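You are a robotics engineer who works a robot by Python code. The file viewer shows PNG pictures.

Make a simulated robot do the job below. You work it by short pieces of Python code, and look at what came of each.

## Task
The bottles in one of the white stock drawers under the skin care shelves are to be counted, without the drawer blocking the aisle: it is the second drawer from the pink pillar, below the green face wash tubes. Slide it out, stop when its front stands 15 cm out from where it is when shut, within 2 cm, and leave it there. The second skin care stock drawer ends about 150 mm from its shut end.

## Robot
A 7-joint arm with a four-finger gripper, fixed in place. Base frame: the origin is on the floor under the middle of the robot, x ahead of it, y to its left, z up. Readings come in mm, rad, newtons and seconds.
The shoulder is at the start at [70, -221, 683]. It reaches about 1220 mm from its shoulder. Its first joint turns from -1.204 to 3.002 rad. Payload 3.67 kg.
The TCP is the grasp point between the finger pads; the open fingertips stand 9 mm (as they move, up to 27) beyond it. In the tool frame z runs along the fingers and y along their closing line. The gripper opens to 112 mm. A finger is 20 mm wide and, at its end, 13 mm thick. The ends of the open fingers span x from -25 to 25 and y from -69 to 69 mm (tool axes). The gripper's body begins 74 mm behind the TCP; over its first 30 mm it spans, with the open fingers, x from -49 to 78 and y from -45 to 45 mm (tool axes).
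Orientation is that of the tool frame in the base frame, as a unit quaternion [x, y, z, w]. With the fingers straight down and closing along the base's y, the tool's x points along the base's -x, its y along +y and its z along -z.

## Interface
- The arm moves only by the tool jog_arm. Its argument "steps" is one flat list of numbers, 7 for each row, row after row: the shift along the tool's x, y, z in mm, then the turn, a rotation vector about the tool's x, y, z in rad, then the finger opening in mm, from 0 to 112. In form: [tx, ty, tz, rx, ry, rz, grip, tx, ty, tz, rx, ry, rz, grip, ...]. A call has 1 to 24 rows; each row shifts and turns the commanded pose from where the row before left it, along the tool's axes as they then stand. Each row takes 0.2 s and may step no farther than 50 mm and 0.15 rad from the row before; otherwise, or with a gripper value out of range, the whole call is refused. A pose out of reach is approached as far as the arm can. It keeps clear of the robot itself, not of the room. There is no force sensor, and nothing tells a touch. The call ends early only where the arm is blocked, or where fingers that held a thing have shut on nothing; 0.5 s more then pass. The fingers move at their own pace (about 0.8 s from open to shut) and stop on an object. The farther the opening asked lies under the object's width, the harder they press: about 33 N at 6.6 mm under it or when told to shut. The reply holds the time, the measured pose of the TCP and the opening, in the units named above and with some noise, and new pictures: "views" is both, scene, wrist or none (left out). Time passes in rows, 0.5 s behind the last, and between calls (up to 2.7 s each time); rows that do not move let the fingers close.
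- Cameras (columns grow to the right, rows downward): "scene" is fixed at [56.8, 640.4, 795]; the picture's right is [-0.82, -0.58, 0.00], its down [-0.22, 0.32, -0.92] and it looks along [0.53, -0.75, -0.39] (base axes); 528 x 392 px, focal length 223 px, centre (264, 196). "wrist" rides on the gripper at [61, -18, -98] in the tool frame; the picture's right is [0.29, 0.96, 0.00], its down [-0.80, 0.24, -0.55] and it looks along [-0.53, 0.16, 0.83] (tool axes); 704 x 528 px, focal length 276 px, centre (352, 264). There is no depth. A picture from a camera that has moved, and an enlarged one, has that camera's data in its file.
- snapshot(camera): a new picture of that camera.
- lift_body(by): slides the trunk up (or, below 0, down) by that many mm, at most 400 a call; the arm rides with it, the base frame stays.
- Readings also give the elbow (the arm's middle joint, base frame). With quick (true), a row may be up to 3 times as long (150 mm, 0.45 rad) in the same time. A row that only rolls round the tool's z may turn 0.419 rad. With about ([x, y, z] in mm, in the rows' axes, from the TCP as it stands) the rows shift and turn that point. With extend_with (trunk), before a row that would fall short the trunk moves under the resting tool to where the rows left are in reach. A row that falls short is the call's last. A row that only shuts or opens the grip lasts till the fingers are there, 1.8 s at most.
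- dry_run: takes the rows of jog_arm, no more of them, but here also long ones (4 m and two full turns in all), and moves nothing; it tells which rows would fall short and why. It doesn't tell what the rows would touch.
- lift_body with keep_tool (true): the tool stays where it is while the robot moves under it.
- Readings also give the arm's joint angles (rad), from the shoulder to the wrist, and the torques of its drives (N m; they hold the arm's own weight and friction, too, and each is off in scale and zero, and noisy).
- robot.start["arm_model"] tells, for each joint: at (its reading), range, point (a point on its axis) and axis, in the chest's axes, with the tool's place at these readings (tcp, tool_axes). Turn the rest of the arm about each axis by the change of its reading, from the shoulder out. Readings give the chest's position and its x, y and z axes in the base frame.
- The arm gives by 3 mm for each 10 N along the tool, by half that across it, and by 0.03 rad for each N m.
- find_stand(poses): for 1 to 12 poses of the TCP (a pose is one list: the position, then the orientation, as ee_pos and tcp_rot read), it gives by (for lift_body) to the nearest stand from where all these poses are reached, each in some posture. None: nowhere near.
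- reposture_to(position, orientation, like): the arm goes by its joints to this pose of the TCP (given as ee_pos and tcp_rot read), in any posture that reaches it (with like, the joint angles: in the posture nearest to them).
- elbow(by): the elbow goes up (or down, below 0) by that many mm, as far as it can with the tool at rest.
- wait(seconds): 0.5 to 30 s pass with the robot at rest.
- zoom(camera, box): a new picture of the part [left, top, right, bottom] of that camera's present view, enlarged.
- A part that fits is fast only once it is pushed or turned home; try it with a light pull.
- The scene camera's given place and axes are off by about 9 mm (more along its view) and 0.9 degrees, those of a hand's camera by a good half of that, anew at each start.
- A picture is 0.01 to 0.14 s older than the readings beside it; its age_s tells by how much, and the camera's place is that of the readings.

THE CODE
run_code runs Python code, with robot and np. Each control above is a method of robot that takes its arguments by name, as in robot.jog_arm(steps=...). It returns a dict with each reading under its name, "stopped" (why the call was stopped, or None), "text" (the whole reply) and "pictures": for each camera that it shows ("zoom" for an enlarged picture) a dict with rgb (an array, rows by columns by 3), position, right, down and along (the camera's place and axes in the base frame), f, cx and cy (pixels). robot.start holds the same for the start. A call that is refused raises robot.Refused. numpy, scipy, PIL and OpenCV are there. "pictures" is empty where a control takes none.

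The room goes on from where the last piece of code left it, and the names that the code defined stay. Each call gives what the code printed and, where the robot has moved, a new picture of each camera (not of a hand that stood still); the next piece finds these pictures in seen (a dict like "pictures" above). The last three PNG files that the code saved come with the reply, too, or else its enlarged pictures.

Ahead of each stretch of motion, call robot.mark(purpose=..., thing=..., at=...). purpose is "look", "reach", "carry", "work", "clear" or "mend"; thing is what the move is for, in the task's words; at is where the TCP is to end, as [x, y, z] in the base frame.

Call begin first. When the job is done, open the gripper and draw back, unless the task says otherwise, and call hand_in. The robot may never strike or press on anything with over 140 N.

Request:
begin()

```text
The code runs in /workdir/runs/start0.
time_s: 0.0
ee_pos: [804.0, -356.2, 459.9]
tcp_rot: [0.0, 1.0, 0.0, 0.0]
gripper_width: 112.0
joint angles: [2.347, 0.194, -0.063, 1.607, -0.134, -0.731, -0.082]
joint torques: [32.62, -6.41, 2.53, -9.48, 0.16, 0.88, -0.3]
elbow: [458.1, -323.8, 1018.3]
trunk travel left (down, up): [-131.0, 709.0]
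chest position: [0.9, 0.7, 682.4]
chest axes: [[1.0, 0.0004, -0.0002], [-0.0004, 1.0, 0.0004], [0.0002, -0.0004, 1.0]]
at 0 s; pictures: scene, wrist
```

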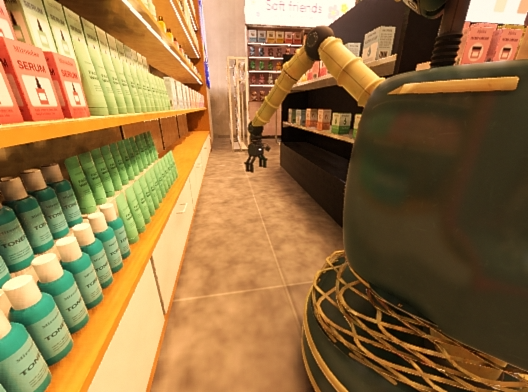

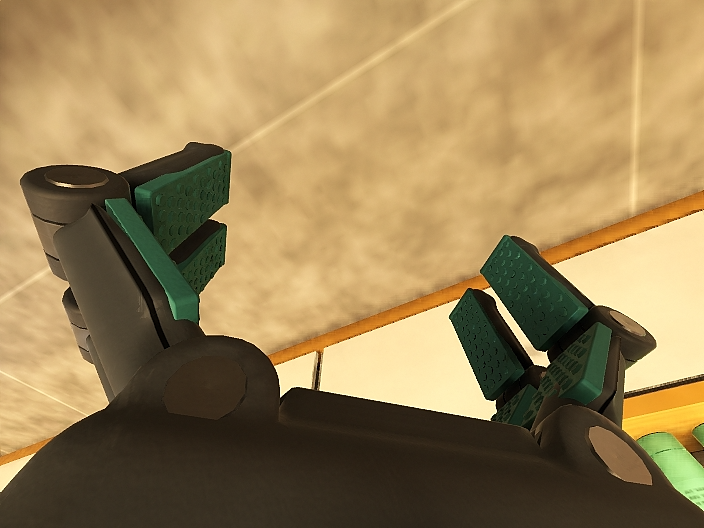

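```python
print(robot.start.keys())
for k,v in robot.start.items():
    if k!='pictures': print(k,v)
for c,p in robot.start['pictures'].items():
    print(c,{k:v for k,v in p.items() if k!='rgb'})
from PIL import Image
z=robot.zoom(camera='scene',box=[130,80,290,260])
print(z['pictures']['zoom'].keys(), z['pictures']['zoom']['rgb'].shape)
Image.fromarray(z['pictures']['zoom']['rgb']).save('z1.png')
z=robot.zoom(camera='scene',box=[60,180,300,392])
Image.fromarray(z['pictures']['zoom']['rgb']).save('z2.png')
Image.fromarray(robot.start['pictures']['scene']['rgb']).resize((1584,1176),Image.LANCZOS).save('z3.png')
```

```text
dict_keys(['stopped', 'text', 'time_s', 'ee_pos', 'tcp_rot', 'gripper_width', 'joint angles', 'joint torques', 'elbow', 'trunk travel left (down, up)', 'chest position', 'chest axes', 'pictures', 'arm_model'])
stopped None
text time_s: 0.0
ee_pos: [804.0, -356.2, 459.9]
tcp_rot: [0.0, 1.0, 0.0, 0.0]
gripper_width: 112.0
joint angles: [2.347, 0.194, -0.063, 1.607, -0.134, -0.731, -0.082]
joint torques: [32.62, -6.41, 2.53, -9.48, 0.16, 0.88, -0.3]
elbow: [458.1, -323.8, 1018.3]
trunk travel left (down, up): [-131.0, 709.0]
chest position: [0.9, 0.7, 682.4]
chest axes: [[1.0, 0.0004, -0.0002], [-0.0004, 1.0, 0.0004], [0.0002, -0.0004, 1.0]]
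time_s 0.0
ee_pos [804.0, -356.2, 459.9]
tcp_rot [0.0, 1.0, 0.0, 0.0]
gripper_width 112.0
joint angles [2.347, 0.194, -0.063, 1.607, -0.134, -0.731, -0.082]
joint torques [32.62, -6.41, 2.53, -9.48, 0.16, 0.88, -0.3]
elbow [458.1, -323.8, 1018.3]
trunk travel left (down, up) [-131.0, 709.0]
chest position [0.9, 0.7, 682.4]
chest axes [[1.0, 0.0004, -0.0002], [-0.0004, 1.0, 0.0004], [0.0002, -0.0004, 1.0]]
arm_model {'at': [2.34817, 0.19286, -0.06283, 1.6071, -0.13422, -0.73129, -0.08238], 'range': [[-1.15192, 2.96706], [-0.40143, 2.56563], [-2.56563, 2.56563], [0.03491, 2.51327], [-2.86234, 2.86234], [-2.00713, 2.00713], [-3.00197, 3.00197]], 'point': [[69.8, -135.9, 0.2], [69.8, -221.2, 0.2], [179.0, -251.1, 107.6], [458.8, -323.0, 331.9], [587.6, -338.5, 241.8], [804.9, -356.5, -1.0], [804.9, -356.5, -56.0]], 'axis': [[0.0, -1.0, 0.0004], [0.7015, -0.0003, -0.7126], [0.6994, -0.1914, 0.6886], [0.1804, 0.9796, 0.089], [0.6658, -0.055, -0.7441], [-0.0819, -0.9966, 0.0003], [0.0002, -0.0003, -1.0]], 'slides': [False, False, False, False, False, False, False], 'tcp': [804.9, -356.5, -222.5], 'tool_axes': [[-1.0, -0.0004, -0.0002], [-0.0004, 1.0, -0.0003], [0.0002, -0.0003, -1.0]]}
scene {'position': array([ 56.8, 640.4, 795. ]), 'right': array([-0.8173, -0.5762,  0.    ]), 'down': array([-0.2227,  0.3159, -0.9223]), 'along': array([ 0.5315, -0.7538, -0.3865]), 'f': 223.0, 'cx': 264.0, 'cy': 196.0, 'age_s': 0.095}
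wrist {'position': array([ 744.1, -375. ,  558.5]), 'right': array([-2.898e-01,  9.571e-01,  6.000e-04]), 'down': array([0.7968, 0.241 , 0.554 ]), 'along': array([ 0.53  ,  0.1611, -0.8325]), 'f': 276.1, 'cx': 352.0, 'cy': 264.0, 'age_s': 0.106}
dict_keys(['position', 'right', 'down', 'along', 'f', 'cx', 'cy', 'age_s', 'rgb']) (392, 528, 3)
at 0 s; pictures: z1.png, z2.png, z3.png
```

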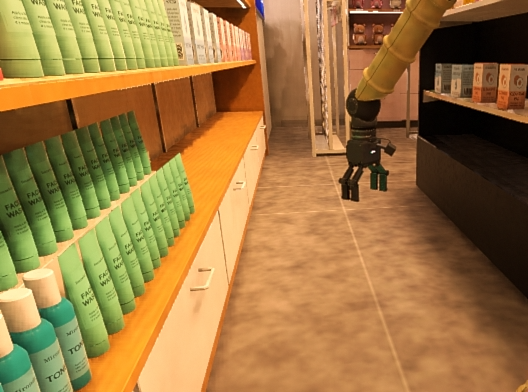

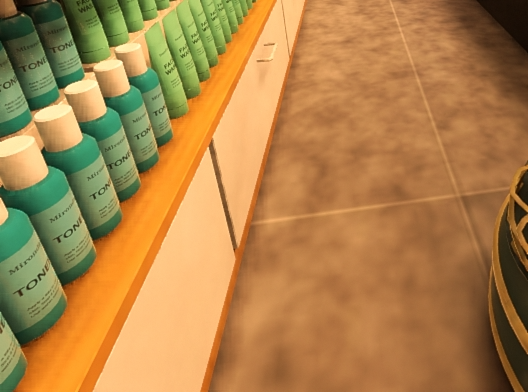

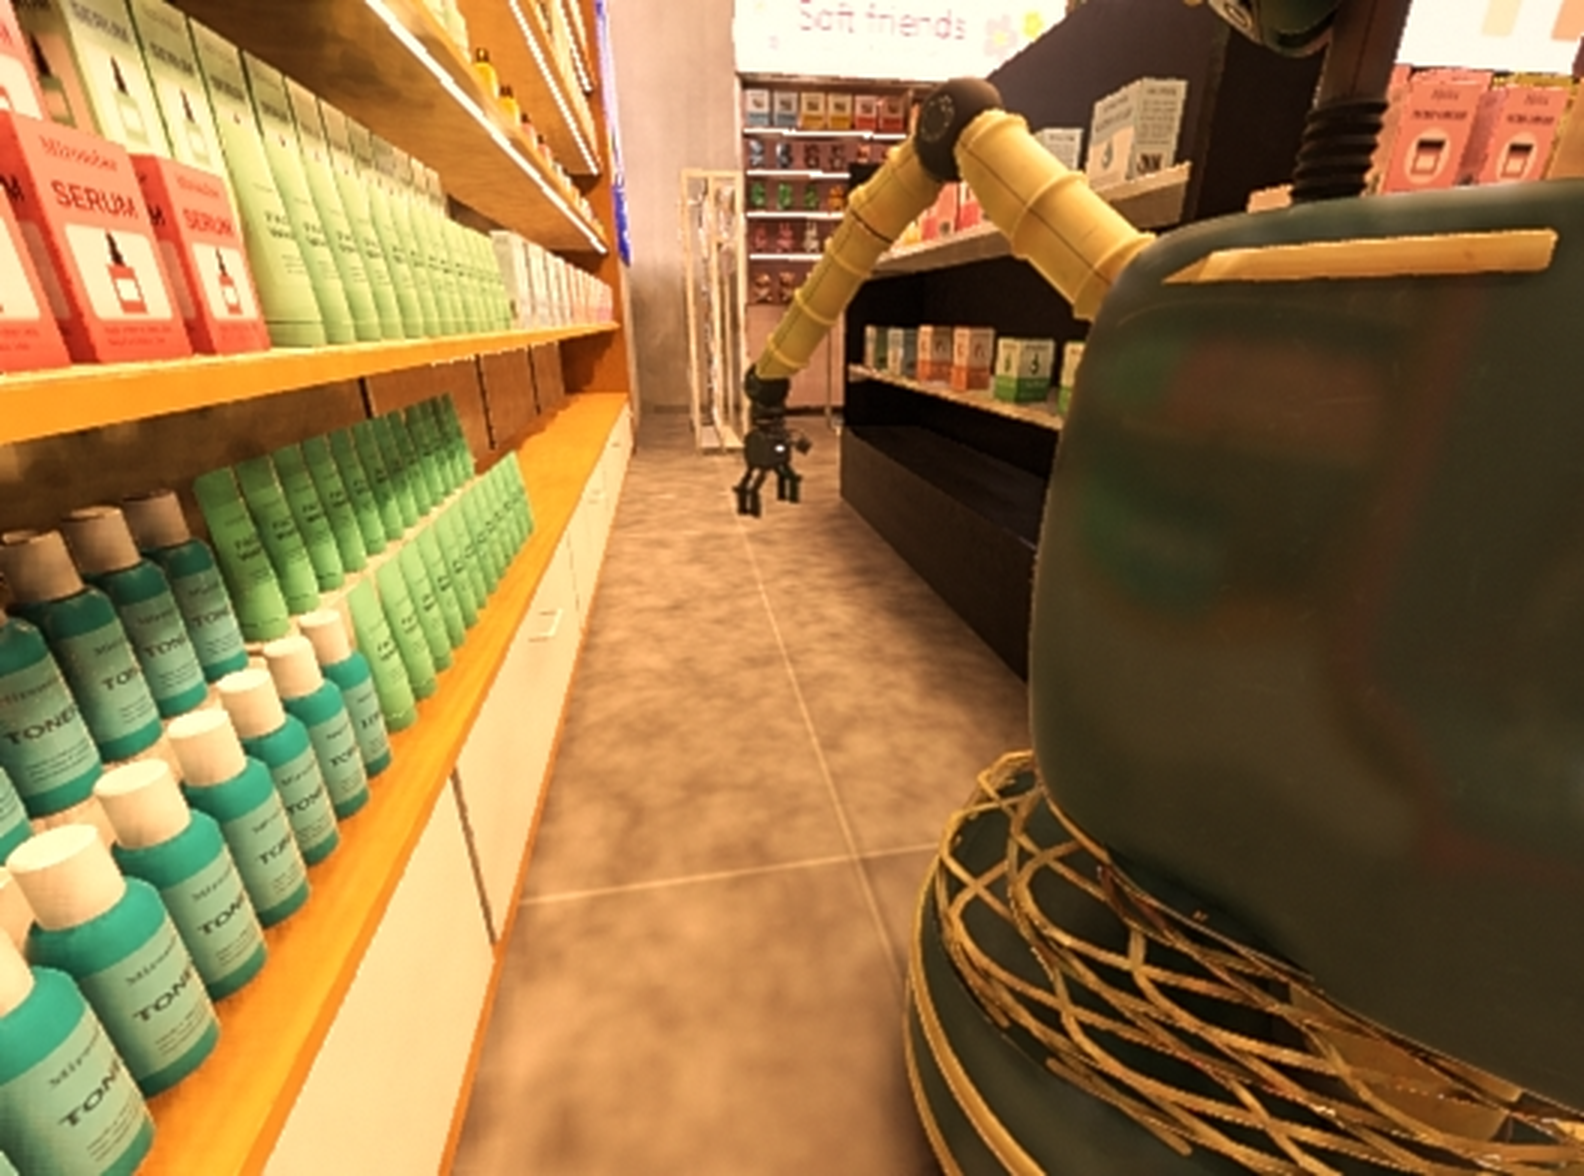

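```python
Z={}
def zm(name,cam,box,save=True,scale=2):
    z=robot.zoom(camera=cam,box=box)['pictures']['zoom']; Z[name]=z
    im=Image.fromarray(z['rgb']); 
    if save: im.resize((im.width*scale,im.height*scale),Image.LANCZOS).save(name+'.png')
    print(name,{k:(np.round(v,4) if k!='rgb' else v.shape) for k,v in z.items()})
    return z
def ray(p,u,v):
    d=np.array(p['along'])+np.array(p['right'])*(u-p['cx'])/p['f']+np.array(p['down'])*(v-p['cy'])/p['f']
    return np.array(p['position'],float),d/np.linalg.norm(d)
def onz(p,u,v,z=0):
    o,d=ray(p,u,v); return o+d*(z-o[2])/d[2]
def proj(p,X):
    d=np.array(X)-p['position']; w=d@p['along']
    return np.array([p['cx']+p['f']*(d@p['right'])/w,p['cy']+p['f']*(d@p['down'])/w])
zm('a','scene',[155,185,215,230]); zm('b','scene',[130,160,230,330]); zm('c','wrist',[400,170,704,528])
```

```text
a {'position': array([ 56.8, 640.4, 795. ]), 'right': array([-0.8173, -0.5762,  0.    ]), 'down': array([-0.2227,  0.3159, -0.9223]), 'along': array([ 0.5315, -0.7538, -0.3865]), 'f': np.float64(1942.4), 'cx': np.float64(952.2), 'cy': np.float64(95.8), 'age_s': np.float64(0.095), 'rgb': (392, 528, 3)}
b {'position': array([ 56.8, 640.4, 795. ]), 'right': array([-0.8173, -0.5762,  0.    ]), 'down': array([-0.2227,  0.3159, -0.9223]), 'along': array([ 0.5315, -0.7538, -0.3865]), 'f': np.float64(514.2), 'cx': np.float64(457.7), 'cy': np.float64(83.0), 'age_s': np.float64(0.095), 'rgb': (392, 528, 3)}
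c {'position': array([ 744.1, -375. ,  558.5]), 'right': array([-2.898e-01,  9.571e-01,  6.000e-04]), 'down': array([0.7968, 0.241 , 0.554 ]), 'along': array([ 0.53  ,  0.1611, -0.8325]), 'f': np.float64(407.2), 'cx': np.float64(184.8), 'cy': np.float64(138.6), 'age_s': np.float64(0.106), 'rgb': (528, 704, 3)}
at 0 s; pictures: a.png, b.png, c.png
```

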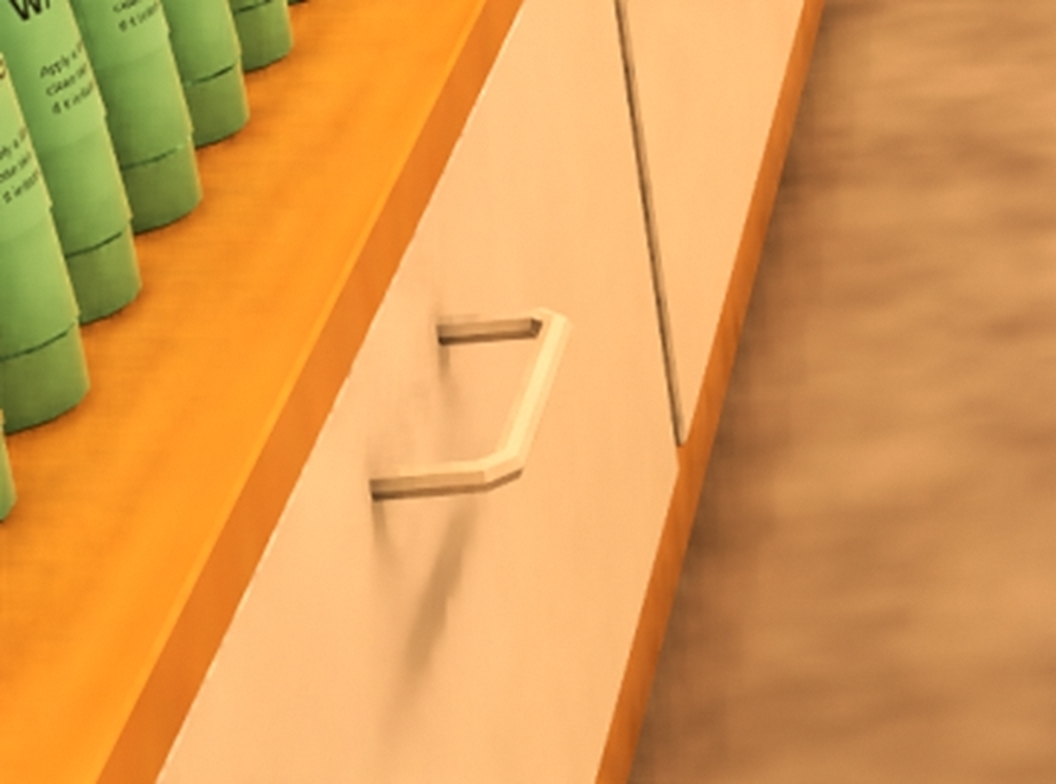

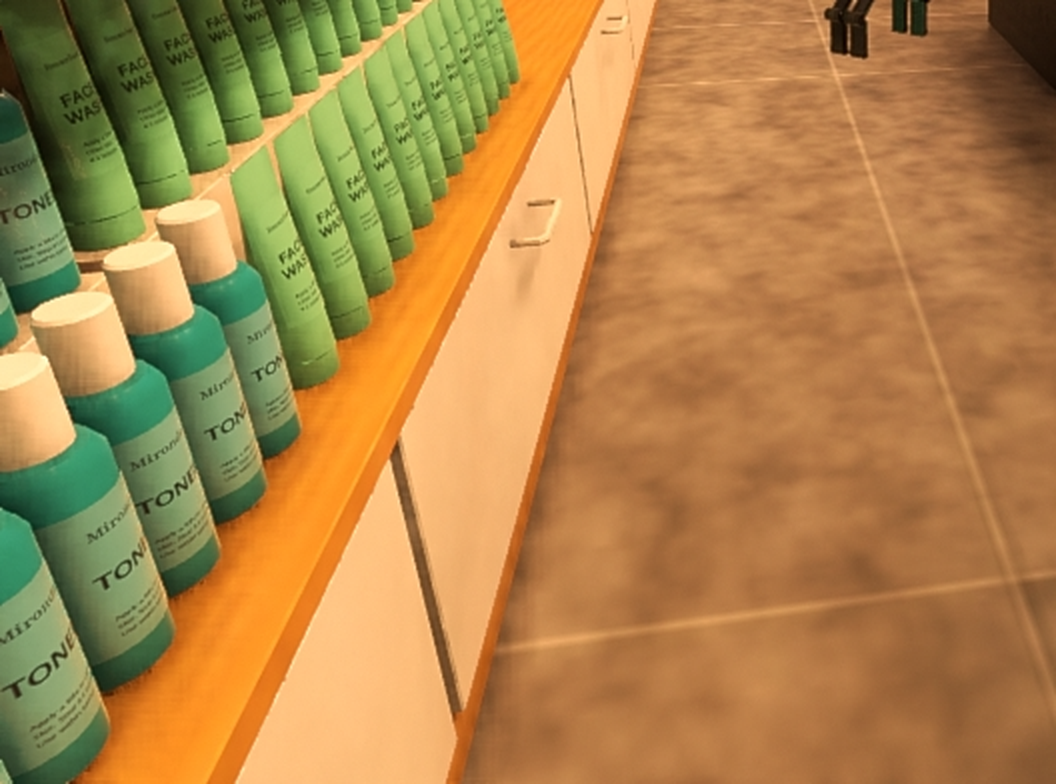

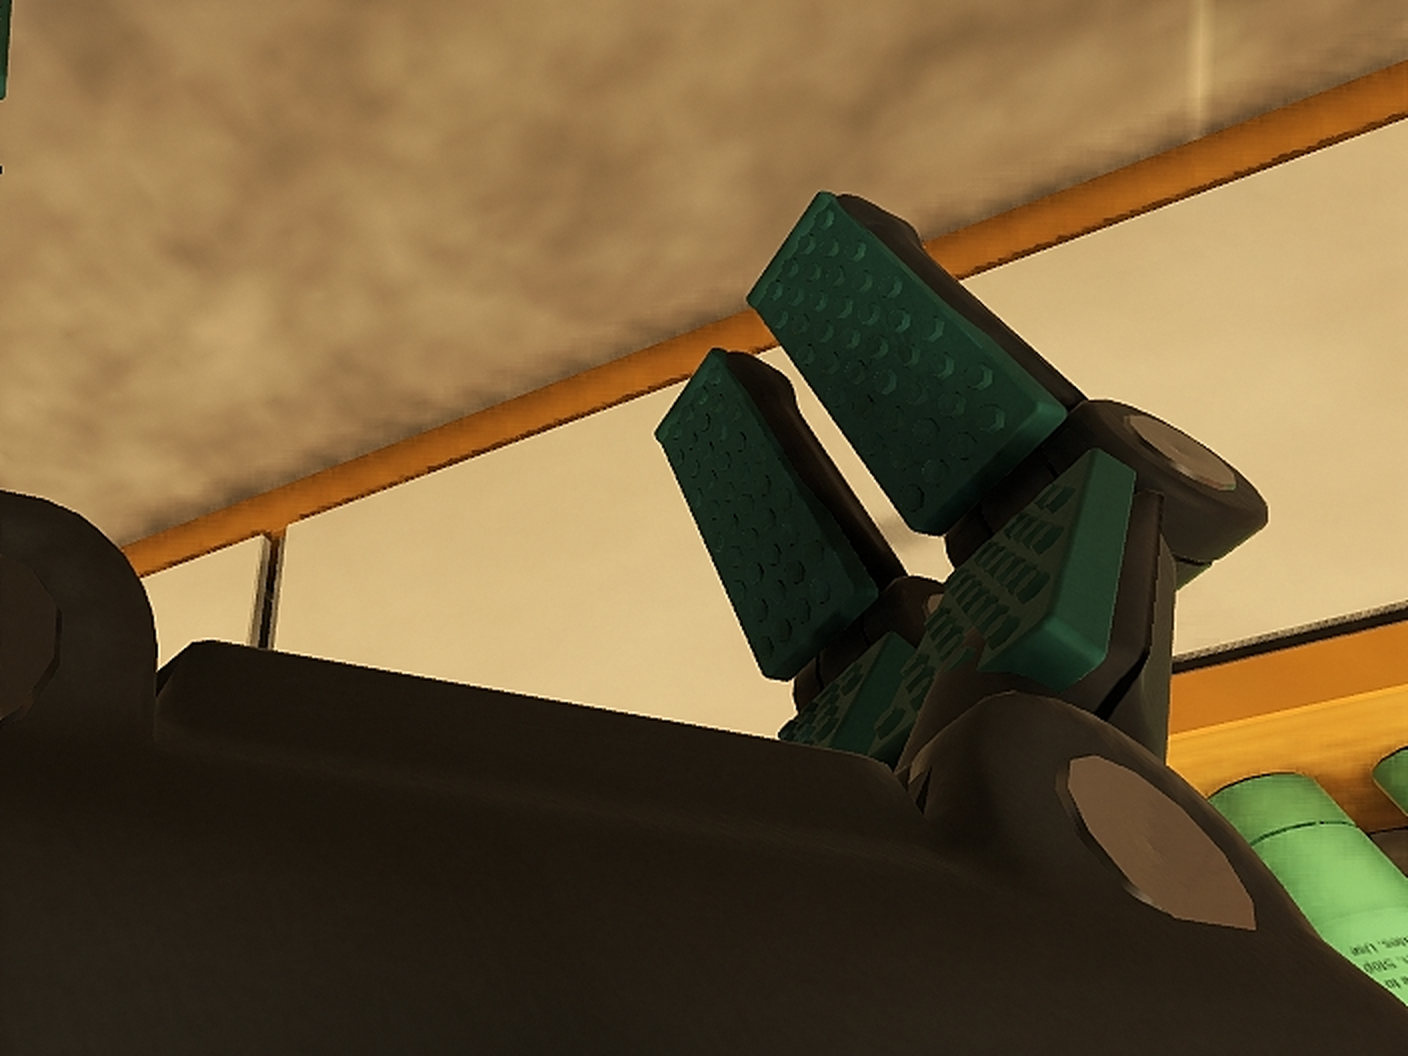

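```python
b=Z['b'];c=Z['c'];a=Z['a']
for u,v in [(464,780),(497,648),(540,480),(598,250),(637,90)]:
    print('scene floor',onz(b,u/2,v/2).round())
for u,v in [(122,547),(400,441),(748,309),(925,240),(1200,136),(1406,58)]:
    print('wrist floor',onz(c,u/2,v/2).round())
def tri(rs):
    A=np.zeros((3,3));B=np.zeros(3)
    for o,d in rs:
        M=np.eye(3)-np.outer(d,d);A+=M;B+=M@o
    X=np.linalg.solve(A,B)
    return X,[np.linalg.norm(np.cross(X-o,d)) for o,d in rs]
print('gap bottom',tri([ray(a,681/2,444/2),ray(c,275/2,532/2)]))
print('tile',tri([ray(b,497/2,649/2),ray(c,1200/2,136/2)]))
```

```text
scene floor [699. 375.   0.]
scene floor [794. 280.  -0.]
scene floor [963. 108.   0.]
scene floor [1375. -307.    0.]
scene floor [1978. -911.    0.]
wrist floor [1503. -418.    0.]
wrist floor [1270. -185.    0.]
wrist floor [1038.   49.    0.]
wrist floor [937. 148.   0.]
wrist floor [802. 284.   0.]
wrist floor [714. 373.   0.]
gap bottom (array([1356.47613223, -281.39508677,   53.37368309]), [np.float64(6.785965109352824), np.float64(6.78596510935298)])
tile (array([ 7.98906723e+02,  2.80856388e+02, -5.93711855e-01]), [np.float64(3.998988049668648), np.float64(3.998988049668496)])
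at 0 s; pictures: none, as the robot has not moved
```

```python
n=np.array([1,1,0])/2**.5; t=np.array([1,-1,0])/2**.5; up=np.array([0,0,1.])
def onn(p,u,v,dd):
    o,d=ray(p,u,v); return o+d*(dd-o@n)/(d@n)
def ntz(X): return np.array([X@n,X@t,X[2]]).round(1)
for dd in (745,752,758,765):
    print(dd)
    for nm,p,u,v in [('post far',a,440,331),('post near',a,372,490),('gapfar bot',a,681,444),('gapfar top',b,570,77),('gapnear bot',b,461,712),('gapnear top',b,396,445)]:
        print('  ',nm,ntz(onn(p,u/2,v/2,dd)))
    for nm,p,u,v in [('w gapfar bot',c,275,532),('w top',c,1290,630),('w shelf low',c,1290,648),('w shelf top',c,1290,710)]:
        print('  ',nm,ntz(onn(p,u/2,v/2,dd+8)))
```

```text
745
   post far [745.  703.6 306.8]
   post near [745.  596.  307.8]
   gapfar bot [ 745.  1088.8   80.3]
   gapfar top [ 745.  1085.5  335.1]
   gapnear bot [745.  216.6  90. ]
   gapnear top [745.  214.4 347.2]
   w gapfar bot [ 753.  1151.9   69.6]
   w top [753.  583.7 341.2]
   w shelf low [753.  589.4 348.2]
   w shelf top [753.  607.8 371.2]
752
   post far [752.  734.6 293.3]
   post near [752.  624.  294.3]
   gapfar bot [ 752.  1130.5   60.4]
   gapfar top [ 752.  1127.1  322.3]
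   gapnear bot [752.  234.   70.4]
   gapnear top [752.  231.8 334.8]
   w gapfar bot [ 760.  1157.    62.7]
   w top [760.  580.8 338.1]
   w shelf low [760.  586.5 345.2]
   w shelf top [760.  605.2 368.6]
758
   post far [758.  761.1 281.7]
   post near [758.  648.  282.7]
   gapfar bot [ 758.  1166.2   43.4]
   gapfar top [ 758.  1162.8  311.4]
   gapnear bot [758.  249.   53.6]
   gapnear top [758.  246.7 324.1]
   w gapfar bot [ 766.  1161.4   56.7]
   w top [766.  578.2 335.4]
   w shelf low [766.  584.  342.7]
   w shelf top [766.  602.9 366.3]
765
   post far [765.  792.1 268.1]
   post near [765.  676.1 269.1]
   gapfar bot [ 765.  1207.9   23.5]
   gapfar top [ 765.  1204.4  298.6]
   gapnear bot [765.  266.5  34. ]
   gapnear top [765.  264.1 311.7]
   w gapfar bot [ 773.  1166.6   49.8]
   w top [773.  575.3 332.3]
   w shelf low [773.  581.1 339.7]
   w shelf top [773.  600.3 363.6]
at 0 s; pictures: none, as the robot has not moved
```

```python
from scipy.spatial.transform import Rotation as Rot, Slerp
def P(nn,tt,zz): return n*nn+t*tt+up*zz
Rg=np.column_stack([-t,up,n]); print(np.linalg.det(Rg), Rot.from_matrix(Rg).as_quat())
cmd={'p':np.array(robot.start['ee_pos']),'R':Rot.from_quat(robot.start['tcp_rot']).as_matrix(),'g':112.}
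def rows_for(poses,c0=None):
    c0=c0 or cmd
    p,R=c0['p'],c0['R'];out=[]
    for q,Q,g in poses:
        out+=list(R.T@(q-p))+list(Rot.from_matrix(R.T@Q).as_rotvec())+[g]
        p,R=q,Q
    return [float(x) for x in out]
def prof(N,ramp=2):
    w=np.ones(N)
    for i in range(min(ramp,N//2)):
        w[i]=w[-1-i]=(i+1)/(ramp+1)
    return np.cumsum(w)/w.sum()
def line(q,Q,g,N,ramp=2,c0=None):
    c0=c0 or cmd
    sl=Slerp([0,1],Rot.from_matrix([c0['R'],Q]))
    return [(c0['p']+(q-c0['p'])*s,sl(min(s,1)).as_matrix(),c0['g']+(g-c0['g'])*min(s,1)) for s in prof(N,ramp)]
def go(poses,**kw):
    r=robot.jog_arm(steps=rows_for(poses),**kw)
    cmd.update(p=poses[-1][0],R=poses[-1][1],g=poses[-1][2])
    print(r['text']); print('ntz',ntz(np.array(r['ee_pos'])),'cmd',ntz(cmd['p']))
    return r
pre=P(620,703,287)
ps=line(pre,Rg,60,15)
rw=np.array(rows_for(ps)).reshape(-1,7); print(np.linalg.norm(rw[:,:3],axis=1).max(),np.linalg.norm(rw[:,3:6],axis=1).max())
print(robot.dry_run(steps=rows_for(ps+[(P(735,703,287),Rg,40),(P(585,703,287),Rg,40),(P(500,703,287),Rg,40)]))['text'])
q=list(Rot.from_matrix(Rg).as_quat())
print(robot.find_stand(poses=[list(P(x,703,287))+q for x in (735,585,500)])['text'])
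```

```text
0.9999999999999999 [0.27059805 0.65328148 0.65328148 0.27059805]
28.336475659777708 0.13213627057372362
every row is in reach
by: -100.0
at 0 s; pictures: scene, wrist
```

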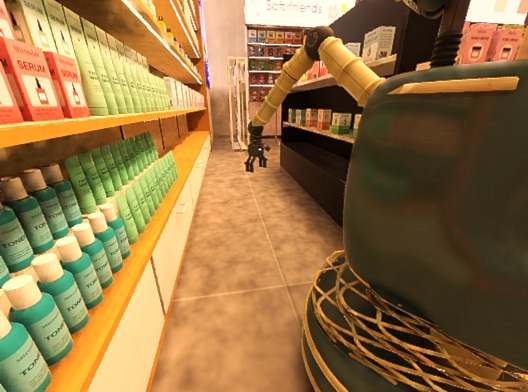

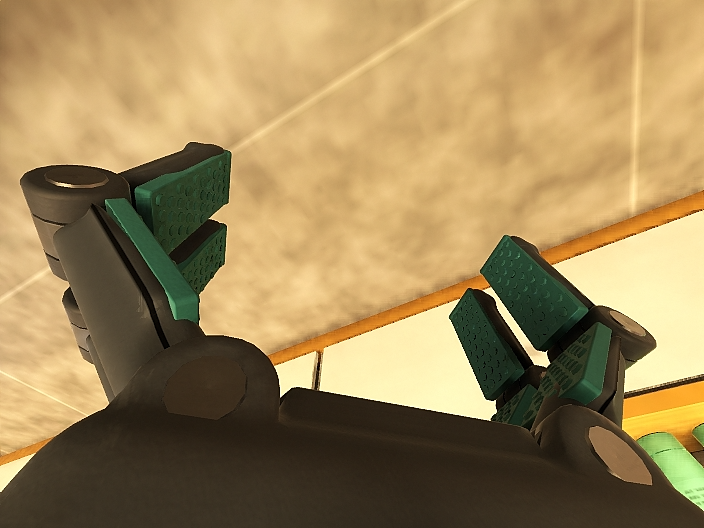

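```python
robot.mark(purpose='reach',thing='handle of the second skin care stock drawer',at=[float(x) for x in pre])
r=go(ps)
```

```text
time_s: 4.0
ee_pos: [936.7, -60.4, 287.2]
tcp_rot: [0.269, 0.654, 0.654, 0.269]
gripper_width: 59.8
joint angles: [0.887, 0.641, 1.859, 1.396, 0.833, -0.236, -1.347]
joint torques: [32.07, 11.38, 24.42, 4.51, 0.54, -0.63, -0.27]
elbow: [415.5, -503.9, 413.3]
joints allow a turn about the tool's z of: [4.712, -3.316]
trunk travel left (down, up): [-131.0, 709.0]
chest position: [0.9, 0.7, 682.4]
chest axes: [[1.0, -0.0002, -0.0003], [0.0002, 1.0, 0.0005], [0.0003, -0.0005, 1.0]]
ntz [619.6 705.1 287.2] cmd [620. 703. 287.]
at 4 s; pictures: scene, wrist
```

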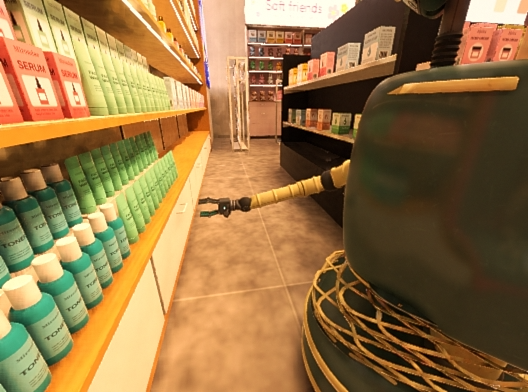

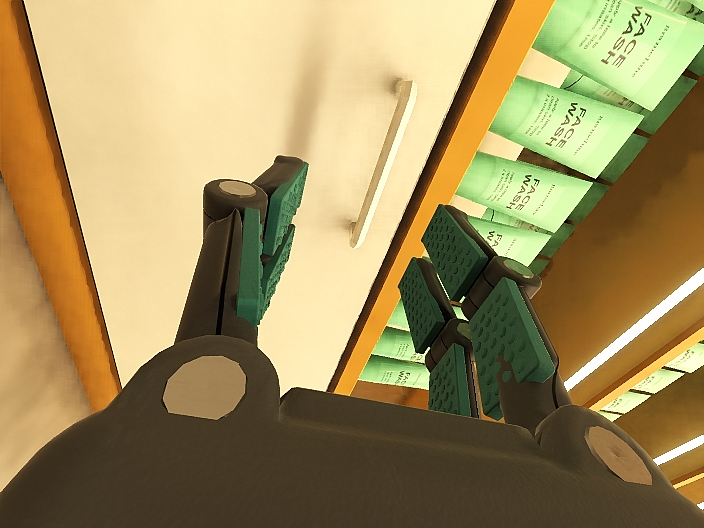

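```python
W1=seen['wrist']
zm('d','wrist',[290,60,490,270]); zm('e','scene',[165,180,245,240]);
```

```text
d {'position': array([824.9, -86.4, 268. ]), 'right': array([-0.2032,  0.2017,  0.9581]), 'down': array([ 0.1767, -0.9549,  0.2385]), 'along': array([0.9631, 0.2178, 0.1584]), 'f': np.float64(694.2), 'cx': np.float64(256.5), 'cy': np.float64(512.9), 'age_s': np.float64(0.111), 'rgb': (528, 704, 3)}
e {'position': array([ 56.8, 640.4, 795. ]), 'right': array([-0.8173, -0.5762,  0.    ]), 'down': array([-0.2227,  0.3159, -0.9223]), 'along': array([ 0.5315, -0.7538, -0.3865]), 'f': np.float64(1456.8), 'cx': np.float64(649.5), 'cy': np.float64(104.5), 'age_s': np.float64(0.1), 'rgb': (392, 528, 3)}
at 4 s; pictures: d.png, e.png
```

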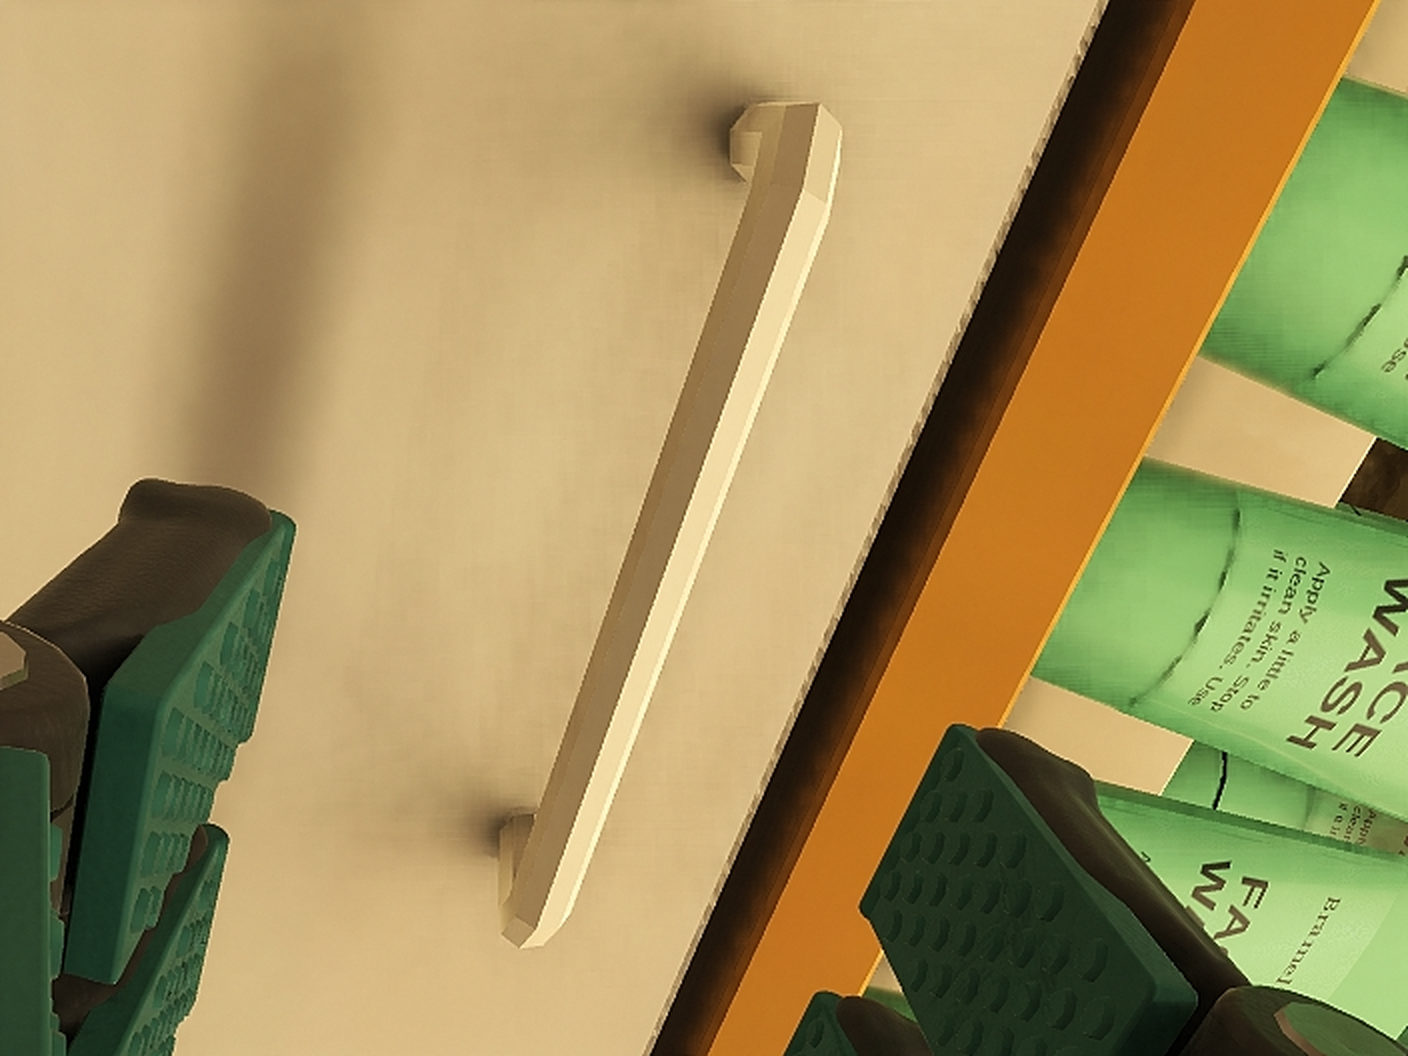

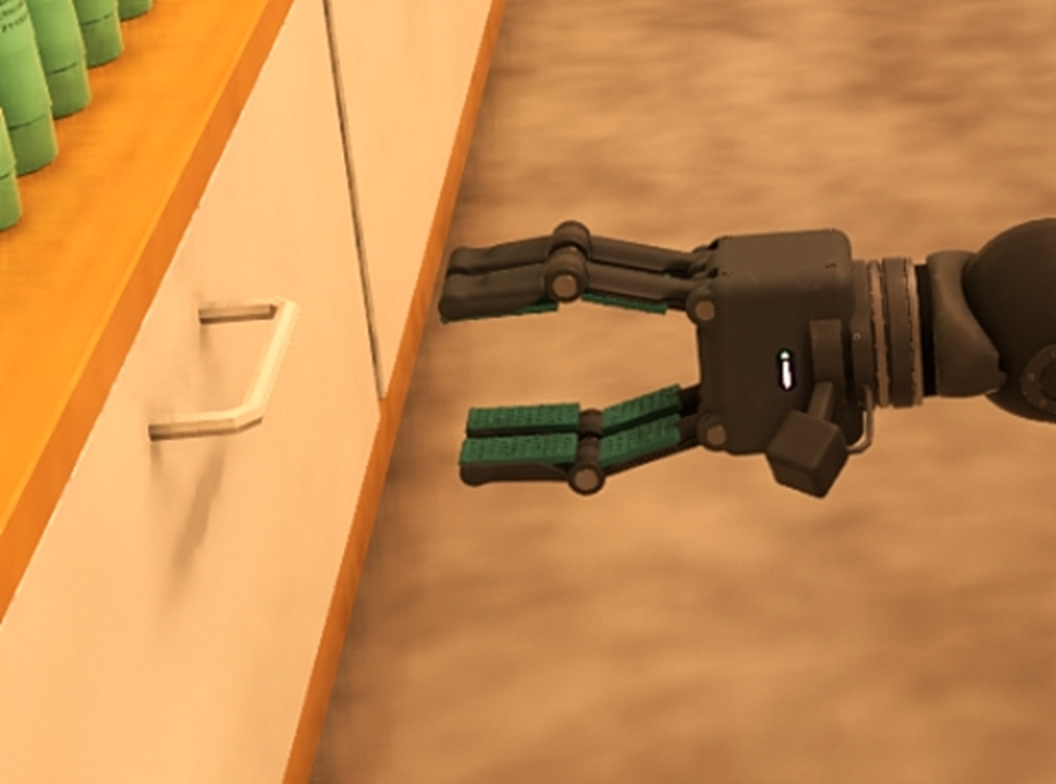

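```python
d=Z['d'];e=Z['e']
def T(nm,*obs):
    X,res=tri([ray(p,u/2,v/2) for p,u,v in obs]); print(nm,ntz(X),np.round(res,1)); return X
T('post near',(a,372,490),(d,768,143))
T('post far',(a,440,331),(d,527,833))
T('bar near',(a,507,459),(d,790,195))
T('bar far',(a,557,322),(d,545,905))
T('low near tip',(e,461,462),(d,293,520))
T('up near tip',(e,442,320),(d,948,727))
# finger tips on known planes
tc=np.array(r['ee_pos'])
def ont(p,u,v,tt):
    o,dd=ray(p,u,v); return o+dd*(tt-o@t)/(dd@t)
print('wrist low near',ntz(ont(d,293/2,520/2,tc@t-25)),'up near',ntz(ont(d,948/2,727/2,tc@t-25)))
print('wrist low near2',ntz(ont(d,246/2,738/2,tc@t-5)),'up near2',ntz(ont(d,861/2,908/2,tc@t-5)))
print('scene low near',ntz(ont(e,461/2,462/2,tc@t-25)),'up near',ntz(ont(e,442/2,320/2,tc@t-25)),'low far',ntz(ont(e,469/2,408/2,tc@t+25)))
for dd in (755,760,765,770):
    print(dd,'top edge',ntz(onn(d,1104/2,0,dd)),ntz(onn(d,650/2,1054/2,dd)),'bottom',ntz(onn(W1,24,0,dd)),ntz(onn(W1,121,385,dd)),'floor',ntz(onn(W1,0,172,dd)),ntz(onn(W1,93,410,dd)), 'start top',ntz(onn(c,1290/2,628/2,dd)))
```

```text
post near [752.9 634.4 297.1] [7.2 7.2]
post far [751.4 744.3 296. ] [6.7 6.7]
bar near [717.  640.7 298.2] [4.9 4.9]
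bar far [715.5 739.4 297.6] [6. 6.]
low near tip [647.5 675.5 252.9] [6.1 6.1]
up near tip [645.7 675.5 315. ] [5.9 5.9]
wrist low near [653.7 680.1 257.8] up near [650.4 680.1 322.8]
wrist low near2 [649.2 700.1 257.9] up near2 [648.9 700.1 322.4]
scene low near [648.9 680.1 243.7] up near [649.4 680.1 307.2] low far [650.  730.1 243.5]
755 top edge [755.  609.5 341.2] [755.  789.9 340.9] bottom [755.  661.8  61.6] [ 755.  1081.7   57.1] floor [755.  787.2   7.2] [ 755.  1164.9    5.6] start top [755.  582.2 339.5]
760 top edge [760.  608.7 342.7] [760.  793.1 342.4] bottom [760.  662.2  57.2] [ 760.  1091.1   52.6] floor [760.  790.2   1.6] [ 760.  1176.1    0. ] start top [760.  580.1 337.3]
765 top edge [765.  608.  344.3] [765.  796.2 344. ] bottom [765.  662.6  52.7] [ 765.  1100.5   48.1] floor [765.  793.3  -4. ] [ 765.  1187.3   -5.6] start top [765.  578.  335.1]
770 top edge [770.  607.2 345.9] [770.  799.3 345.5] bottom [770.  662.9  48.3] [ 770.  1109.9   43.6] floor [770.  796.4  -9.6] [ 770.  1198.5  -11.3] start top [770.  575.9 332.8]
at 4 s; pictures: none, as the robot has not moved
```

```python
def sh(p,dv): q=dict(p); q['position']=np.array(p['position'])+dv; return q
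ds=up*11.7-n*2; dw=-up*3
A=sh(a,ds);D=sh(d,dw);E=sh(e,ds)
pn=T('post near',(A,372,490),(D,768,143))
pf=T('post far',(A,440,331),(D,527,833))
bn=T('bar near',(A,507,459),(D,790,195))
bf=T('bar far',(A,557,322),(D,545,905))
T('low near tip',(E,461,462),(D,293,520))
T('up near tip',(E,442,320),(D,948,727));
```

```text
post near [753.2 637.4 300.1] [0.6 0.6]
post far [753.1 748.9 299. ] [0.2 0.2]
bar near [717.2 643.7 301.2] [1.7 1.7]
bar far [717.4 744.3 300.7] [0.4 0.4]
low near tip [646.7 678.4 255.7] [0.5 0.5]
up near tip [647.4 679.4 318.8] [0.3 0.3]
at 4 s; pictures: none, as the robot has not moved
```

```python
gp=P(713,692.5,300)
robot.mark(purpose='reach',thing='handle of the second skin care stock drawer',at=[float(x) for x in gp])
r=go(line(gp,Rg,36,6))
zm('f','scene',[160,180,230,235]);
```

```text
time_s: 5.8
ee_pos: [994.3, 14.7, 299.1]
tcp_rot: [0.273, 0.654, 0.653, 0.269]
gripper_width: 35.5
joint angles: [0.965, 0.475, 1.833, 1.222, 0.82, -0.215, -1.314]
joint torques: [33.48, 6.68, 23.26, 4.94, 0.46, -0.58, -0.29]
elbow: [471.3, -428.2, 417.0]
joints allow a turn about the tool's z of: [4.538, -3.316]
trunk travel left (down, up): [-131.0, 709.0]
chest position: [0.9, 0.8, 682.4]
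chest axes: [[1.0, 0.0001, -0.0003], [-0.0001, 1.0, 0.0004], [0.0003, -0.0004, 1.0]]
ntz [713.5 692.7 299.1] cmd [713.  692.5 300. ]
f {'position': array([ 56.8, 640.4, 795. ]), 'right': array([-0.8173, -0.5762,  0.    ]), 'down': array([-0.2227,  0.3159, -0.9223]), 'along': array([ 0.5315, -0.7538, -0.3865]), 'f': np.float64(1589.2), 'cx': np.float64(755.8), 'cy': np.float64(114.0), 'age_s': np.float64(0.098), 'rgb': (392, 528, 3)}
at 6 s; pictures: scene, wrist, f.png
```

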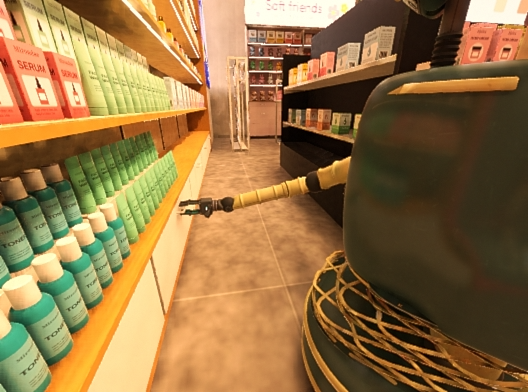

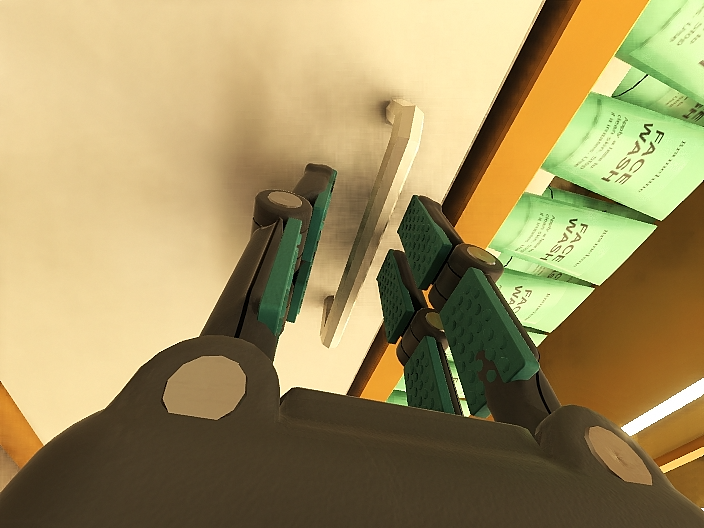

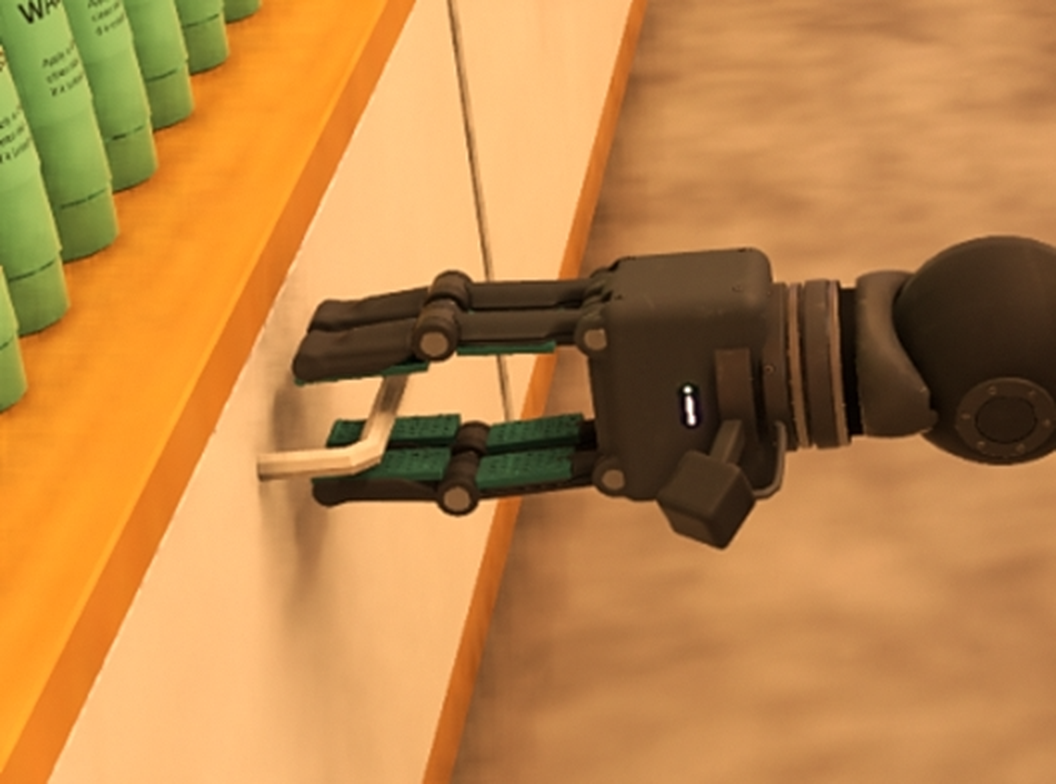

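```python
W2=seen['wrist']
print(ntz(onn(sh(W2,dw),405,140,717)),ntz(onn(sh(W2,dw),333,335,717)))
robot.mark(purpose='reach',thing='handle of the second skin care stock drawer',at=[float(x) for x in gp])
r=go([(gp,Rg,0)])
r_grip=r
zm('g','scene',[160,180,230,235]);
```

```text
[717.  643.1 299.7] [717.  742.9 299.9]
time_s: 6.4
ee_pos: [994.1, 14.6, 299.6]
tcp_rot: [0.269, 0.652, 0.654, 0.273]
gripper_width: 8.8
joint angles: [0.963, 0.475, 1.834, 1.22, 0.817, -0.222, -1.319]
joint torques: [33.34, 6.4, 22.88, 3.92, 0.41, -0.04, -0.62]
elbow: [466.1, -428.0, 414.8]
joints allow a turn about the tool's z of: [4.538, -3.316]
trunk travel left (down, up): [-131.0, 709.0]
chest position: [0.8, 0.8, 682.4]
chest axes: [[1.0, 0.0001, -0.0001], [-0.0001, 1.0, 0.0004], [0.0001, -0.0004, 1.0]]
ntz [713.3 692.6 299.6] cmd [713.  692.5 300. ]
g {'position': array([ 56.8, 640.4, 795. ]), 'right': array([-0.8173, -0.5762,  0.    ]), 'down': array([-0.2227,  0.3159, -0.9223]), 'along': array([ 0.5315, -0.7538, -0.3865]), 'f': np.float64(1589.2), 'cx': np.float64(755.8), 'cy': np.float64(114.0), 'age_s': np.float64(0.1), 'rgb': (392, 528, 3)}
at 6 s; pictures: scene, wrist, g.png
```

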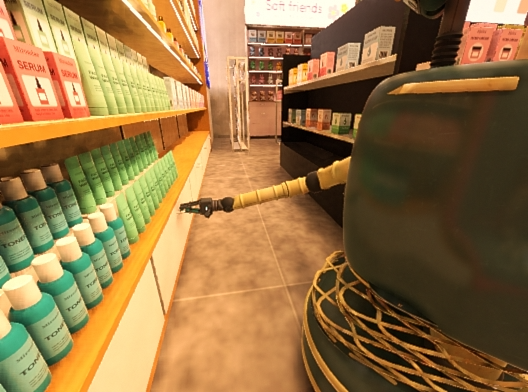

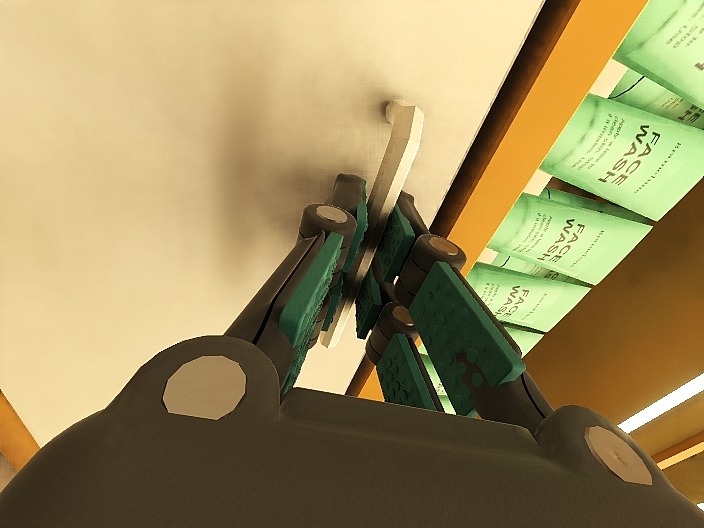

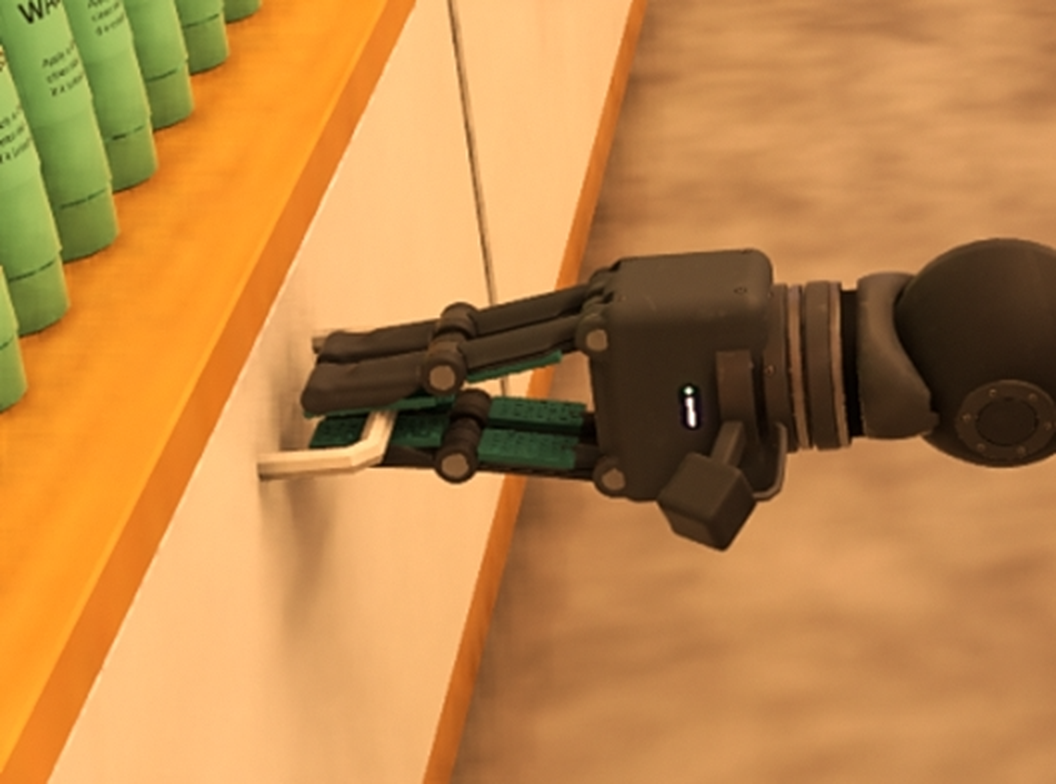

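```python
W3=seen['wrist']
ep=gp-150*n
robot.mark(purpose='work',thing='second skin care stock drawer',at=[float(x) for x in ep])
r=go(line(ep,Rg,0,14,ramp=3))
zm('h','scene',[140,150,290,330]);
```

```text
time_s: 9.6
ee_pos: [889.9, -91.1, 299.9]
tcp_rot: [0.27, 0.653, 0.654, 0.271]
gripper_width: 8.8
joint angles: [0.778, 0.733, 1.972, 1.552, 0.817, -0.178, -1.384]
joint torques: [26.2, 14.35, 25.61, 5.06, 0.17, -0.05, -0.72]
elbow: [368.5, -544.9, 402.0]
joints allow a turn about the tool's z of: [4.712, -3.316]
trunk travel left (down, up): [-131.0, 709.0]
chest position: [0.8, 0.7, 682.4]
chest axes: [[1.0, 0.0, -0.0002], [0.0, 1.0, 0.0005], [0.0002, -0.0005, 1.0]]
ntz [564.8 693.7 299.9] cmd [563.  692.5 300. ]
h {'position': array([ 56.8, 640.4, 795. ]), 'right': array([-0.8173, -0.5762,  0.    ]), 'down': array([-0.2227,  0.3159, -0.9223]), 'along': array([ 0.5315, -0.7538, -0.3865]), 'f': np.float64(485.6), 'cx': np.float64(370.7), 'cy': np.float64(100.2), 'age_s': np.float64(0.082), 'rgb': (392, 528, 3)}
at 10 s; pictures: scene, wrist, h.png
```

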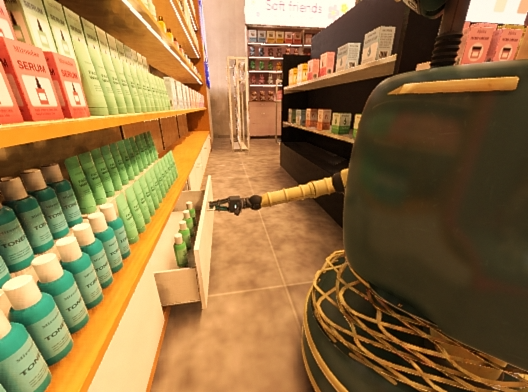

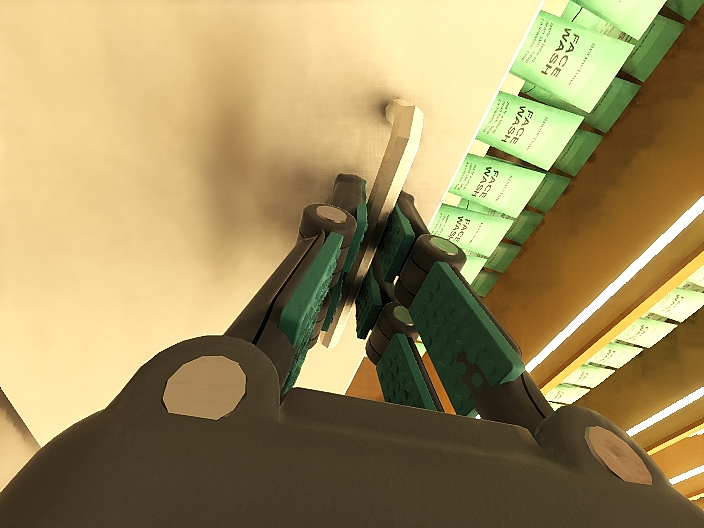

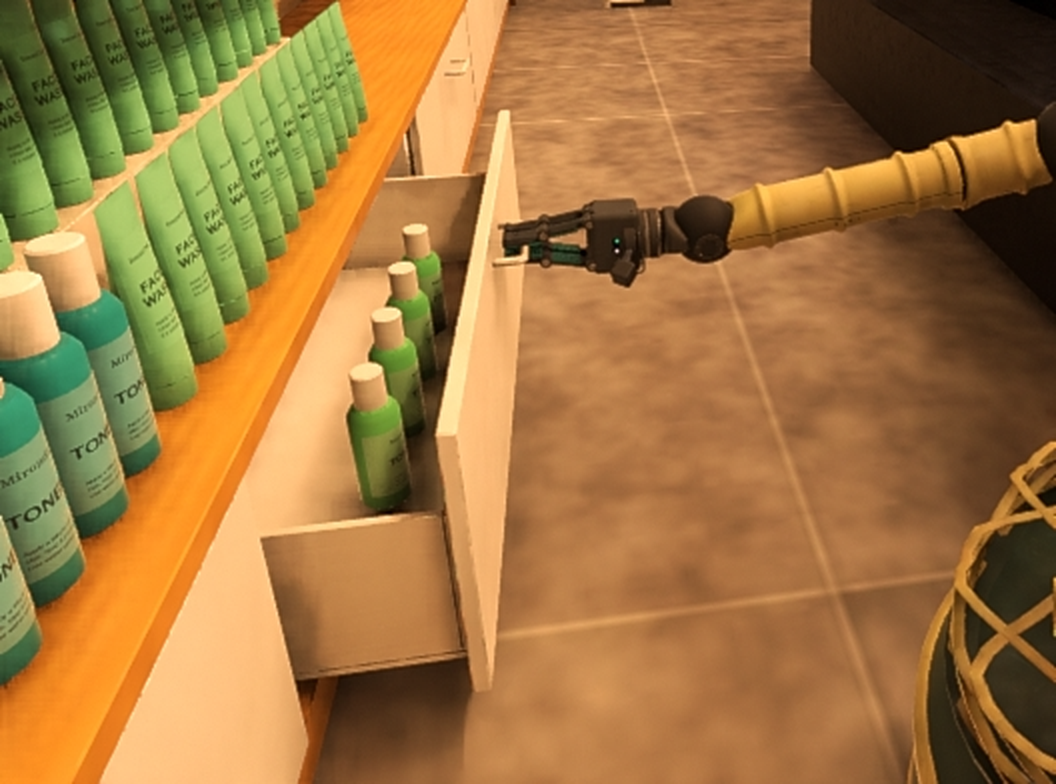

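```python
S=sh(seen['scene'],ds); H=sh(Z['h'],ds)
print('black shelf base',ntz(onz(H,811/2,68/2)),ntz(onz(H,1052/2,308/2)))
print('elbow',ntz(np.array(r['elbow'])),'at grip',ntz(np.array(r_grip['elbow'])))
print(robot.dry_run(steps=rows_for([(ep,Rg,45)]+line(ep-70*n,Rg,45,5,c0=dict(p=ep,R=Rg,g=45))))['text'])
zm('i','scene',[250,80,400,250]);
```

```text
black shelf base [-241.5 2521.7    0. ] [-276.6  928.     0. ]
elbow [-124.7  645.9  402. ] at grip [ 26.9 632.2 414.8]
every row is in reach
i {'position': array([ 56.8, 640.4, 795. ]), 'right': array([-0.8173, -0.5762,  0.    ]), 'down': array([-0.2227,  0.3159, -0.9223]), 'along': array([ 0.5315, -0.7538, -0.3865]), 'f': np.float64(514.2), 'cx': np.float64(123.3), 'cy': np.float64(267.5), 'age_s': np.float64(0.082), 'rgb': (392, 528, 3)}
at 10 s; pictures: scene, wrist, i.png
```

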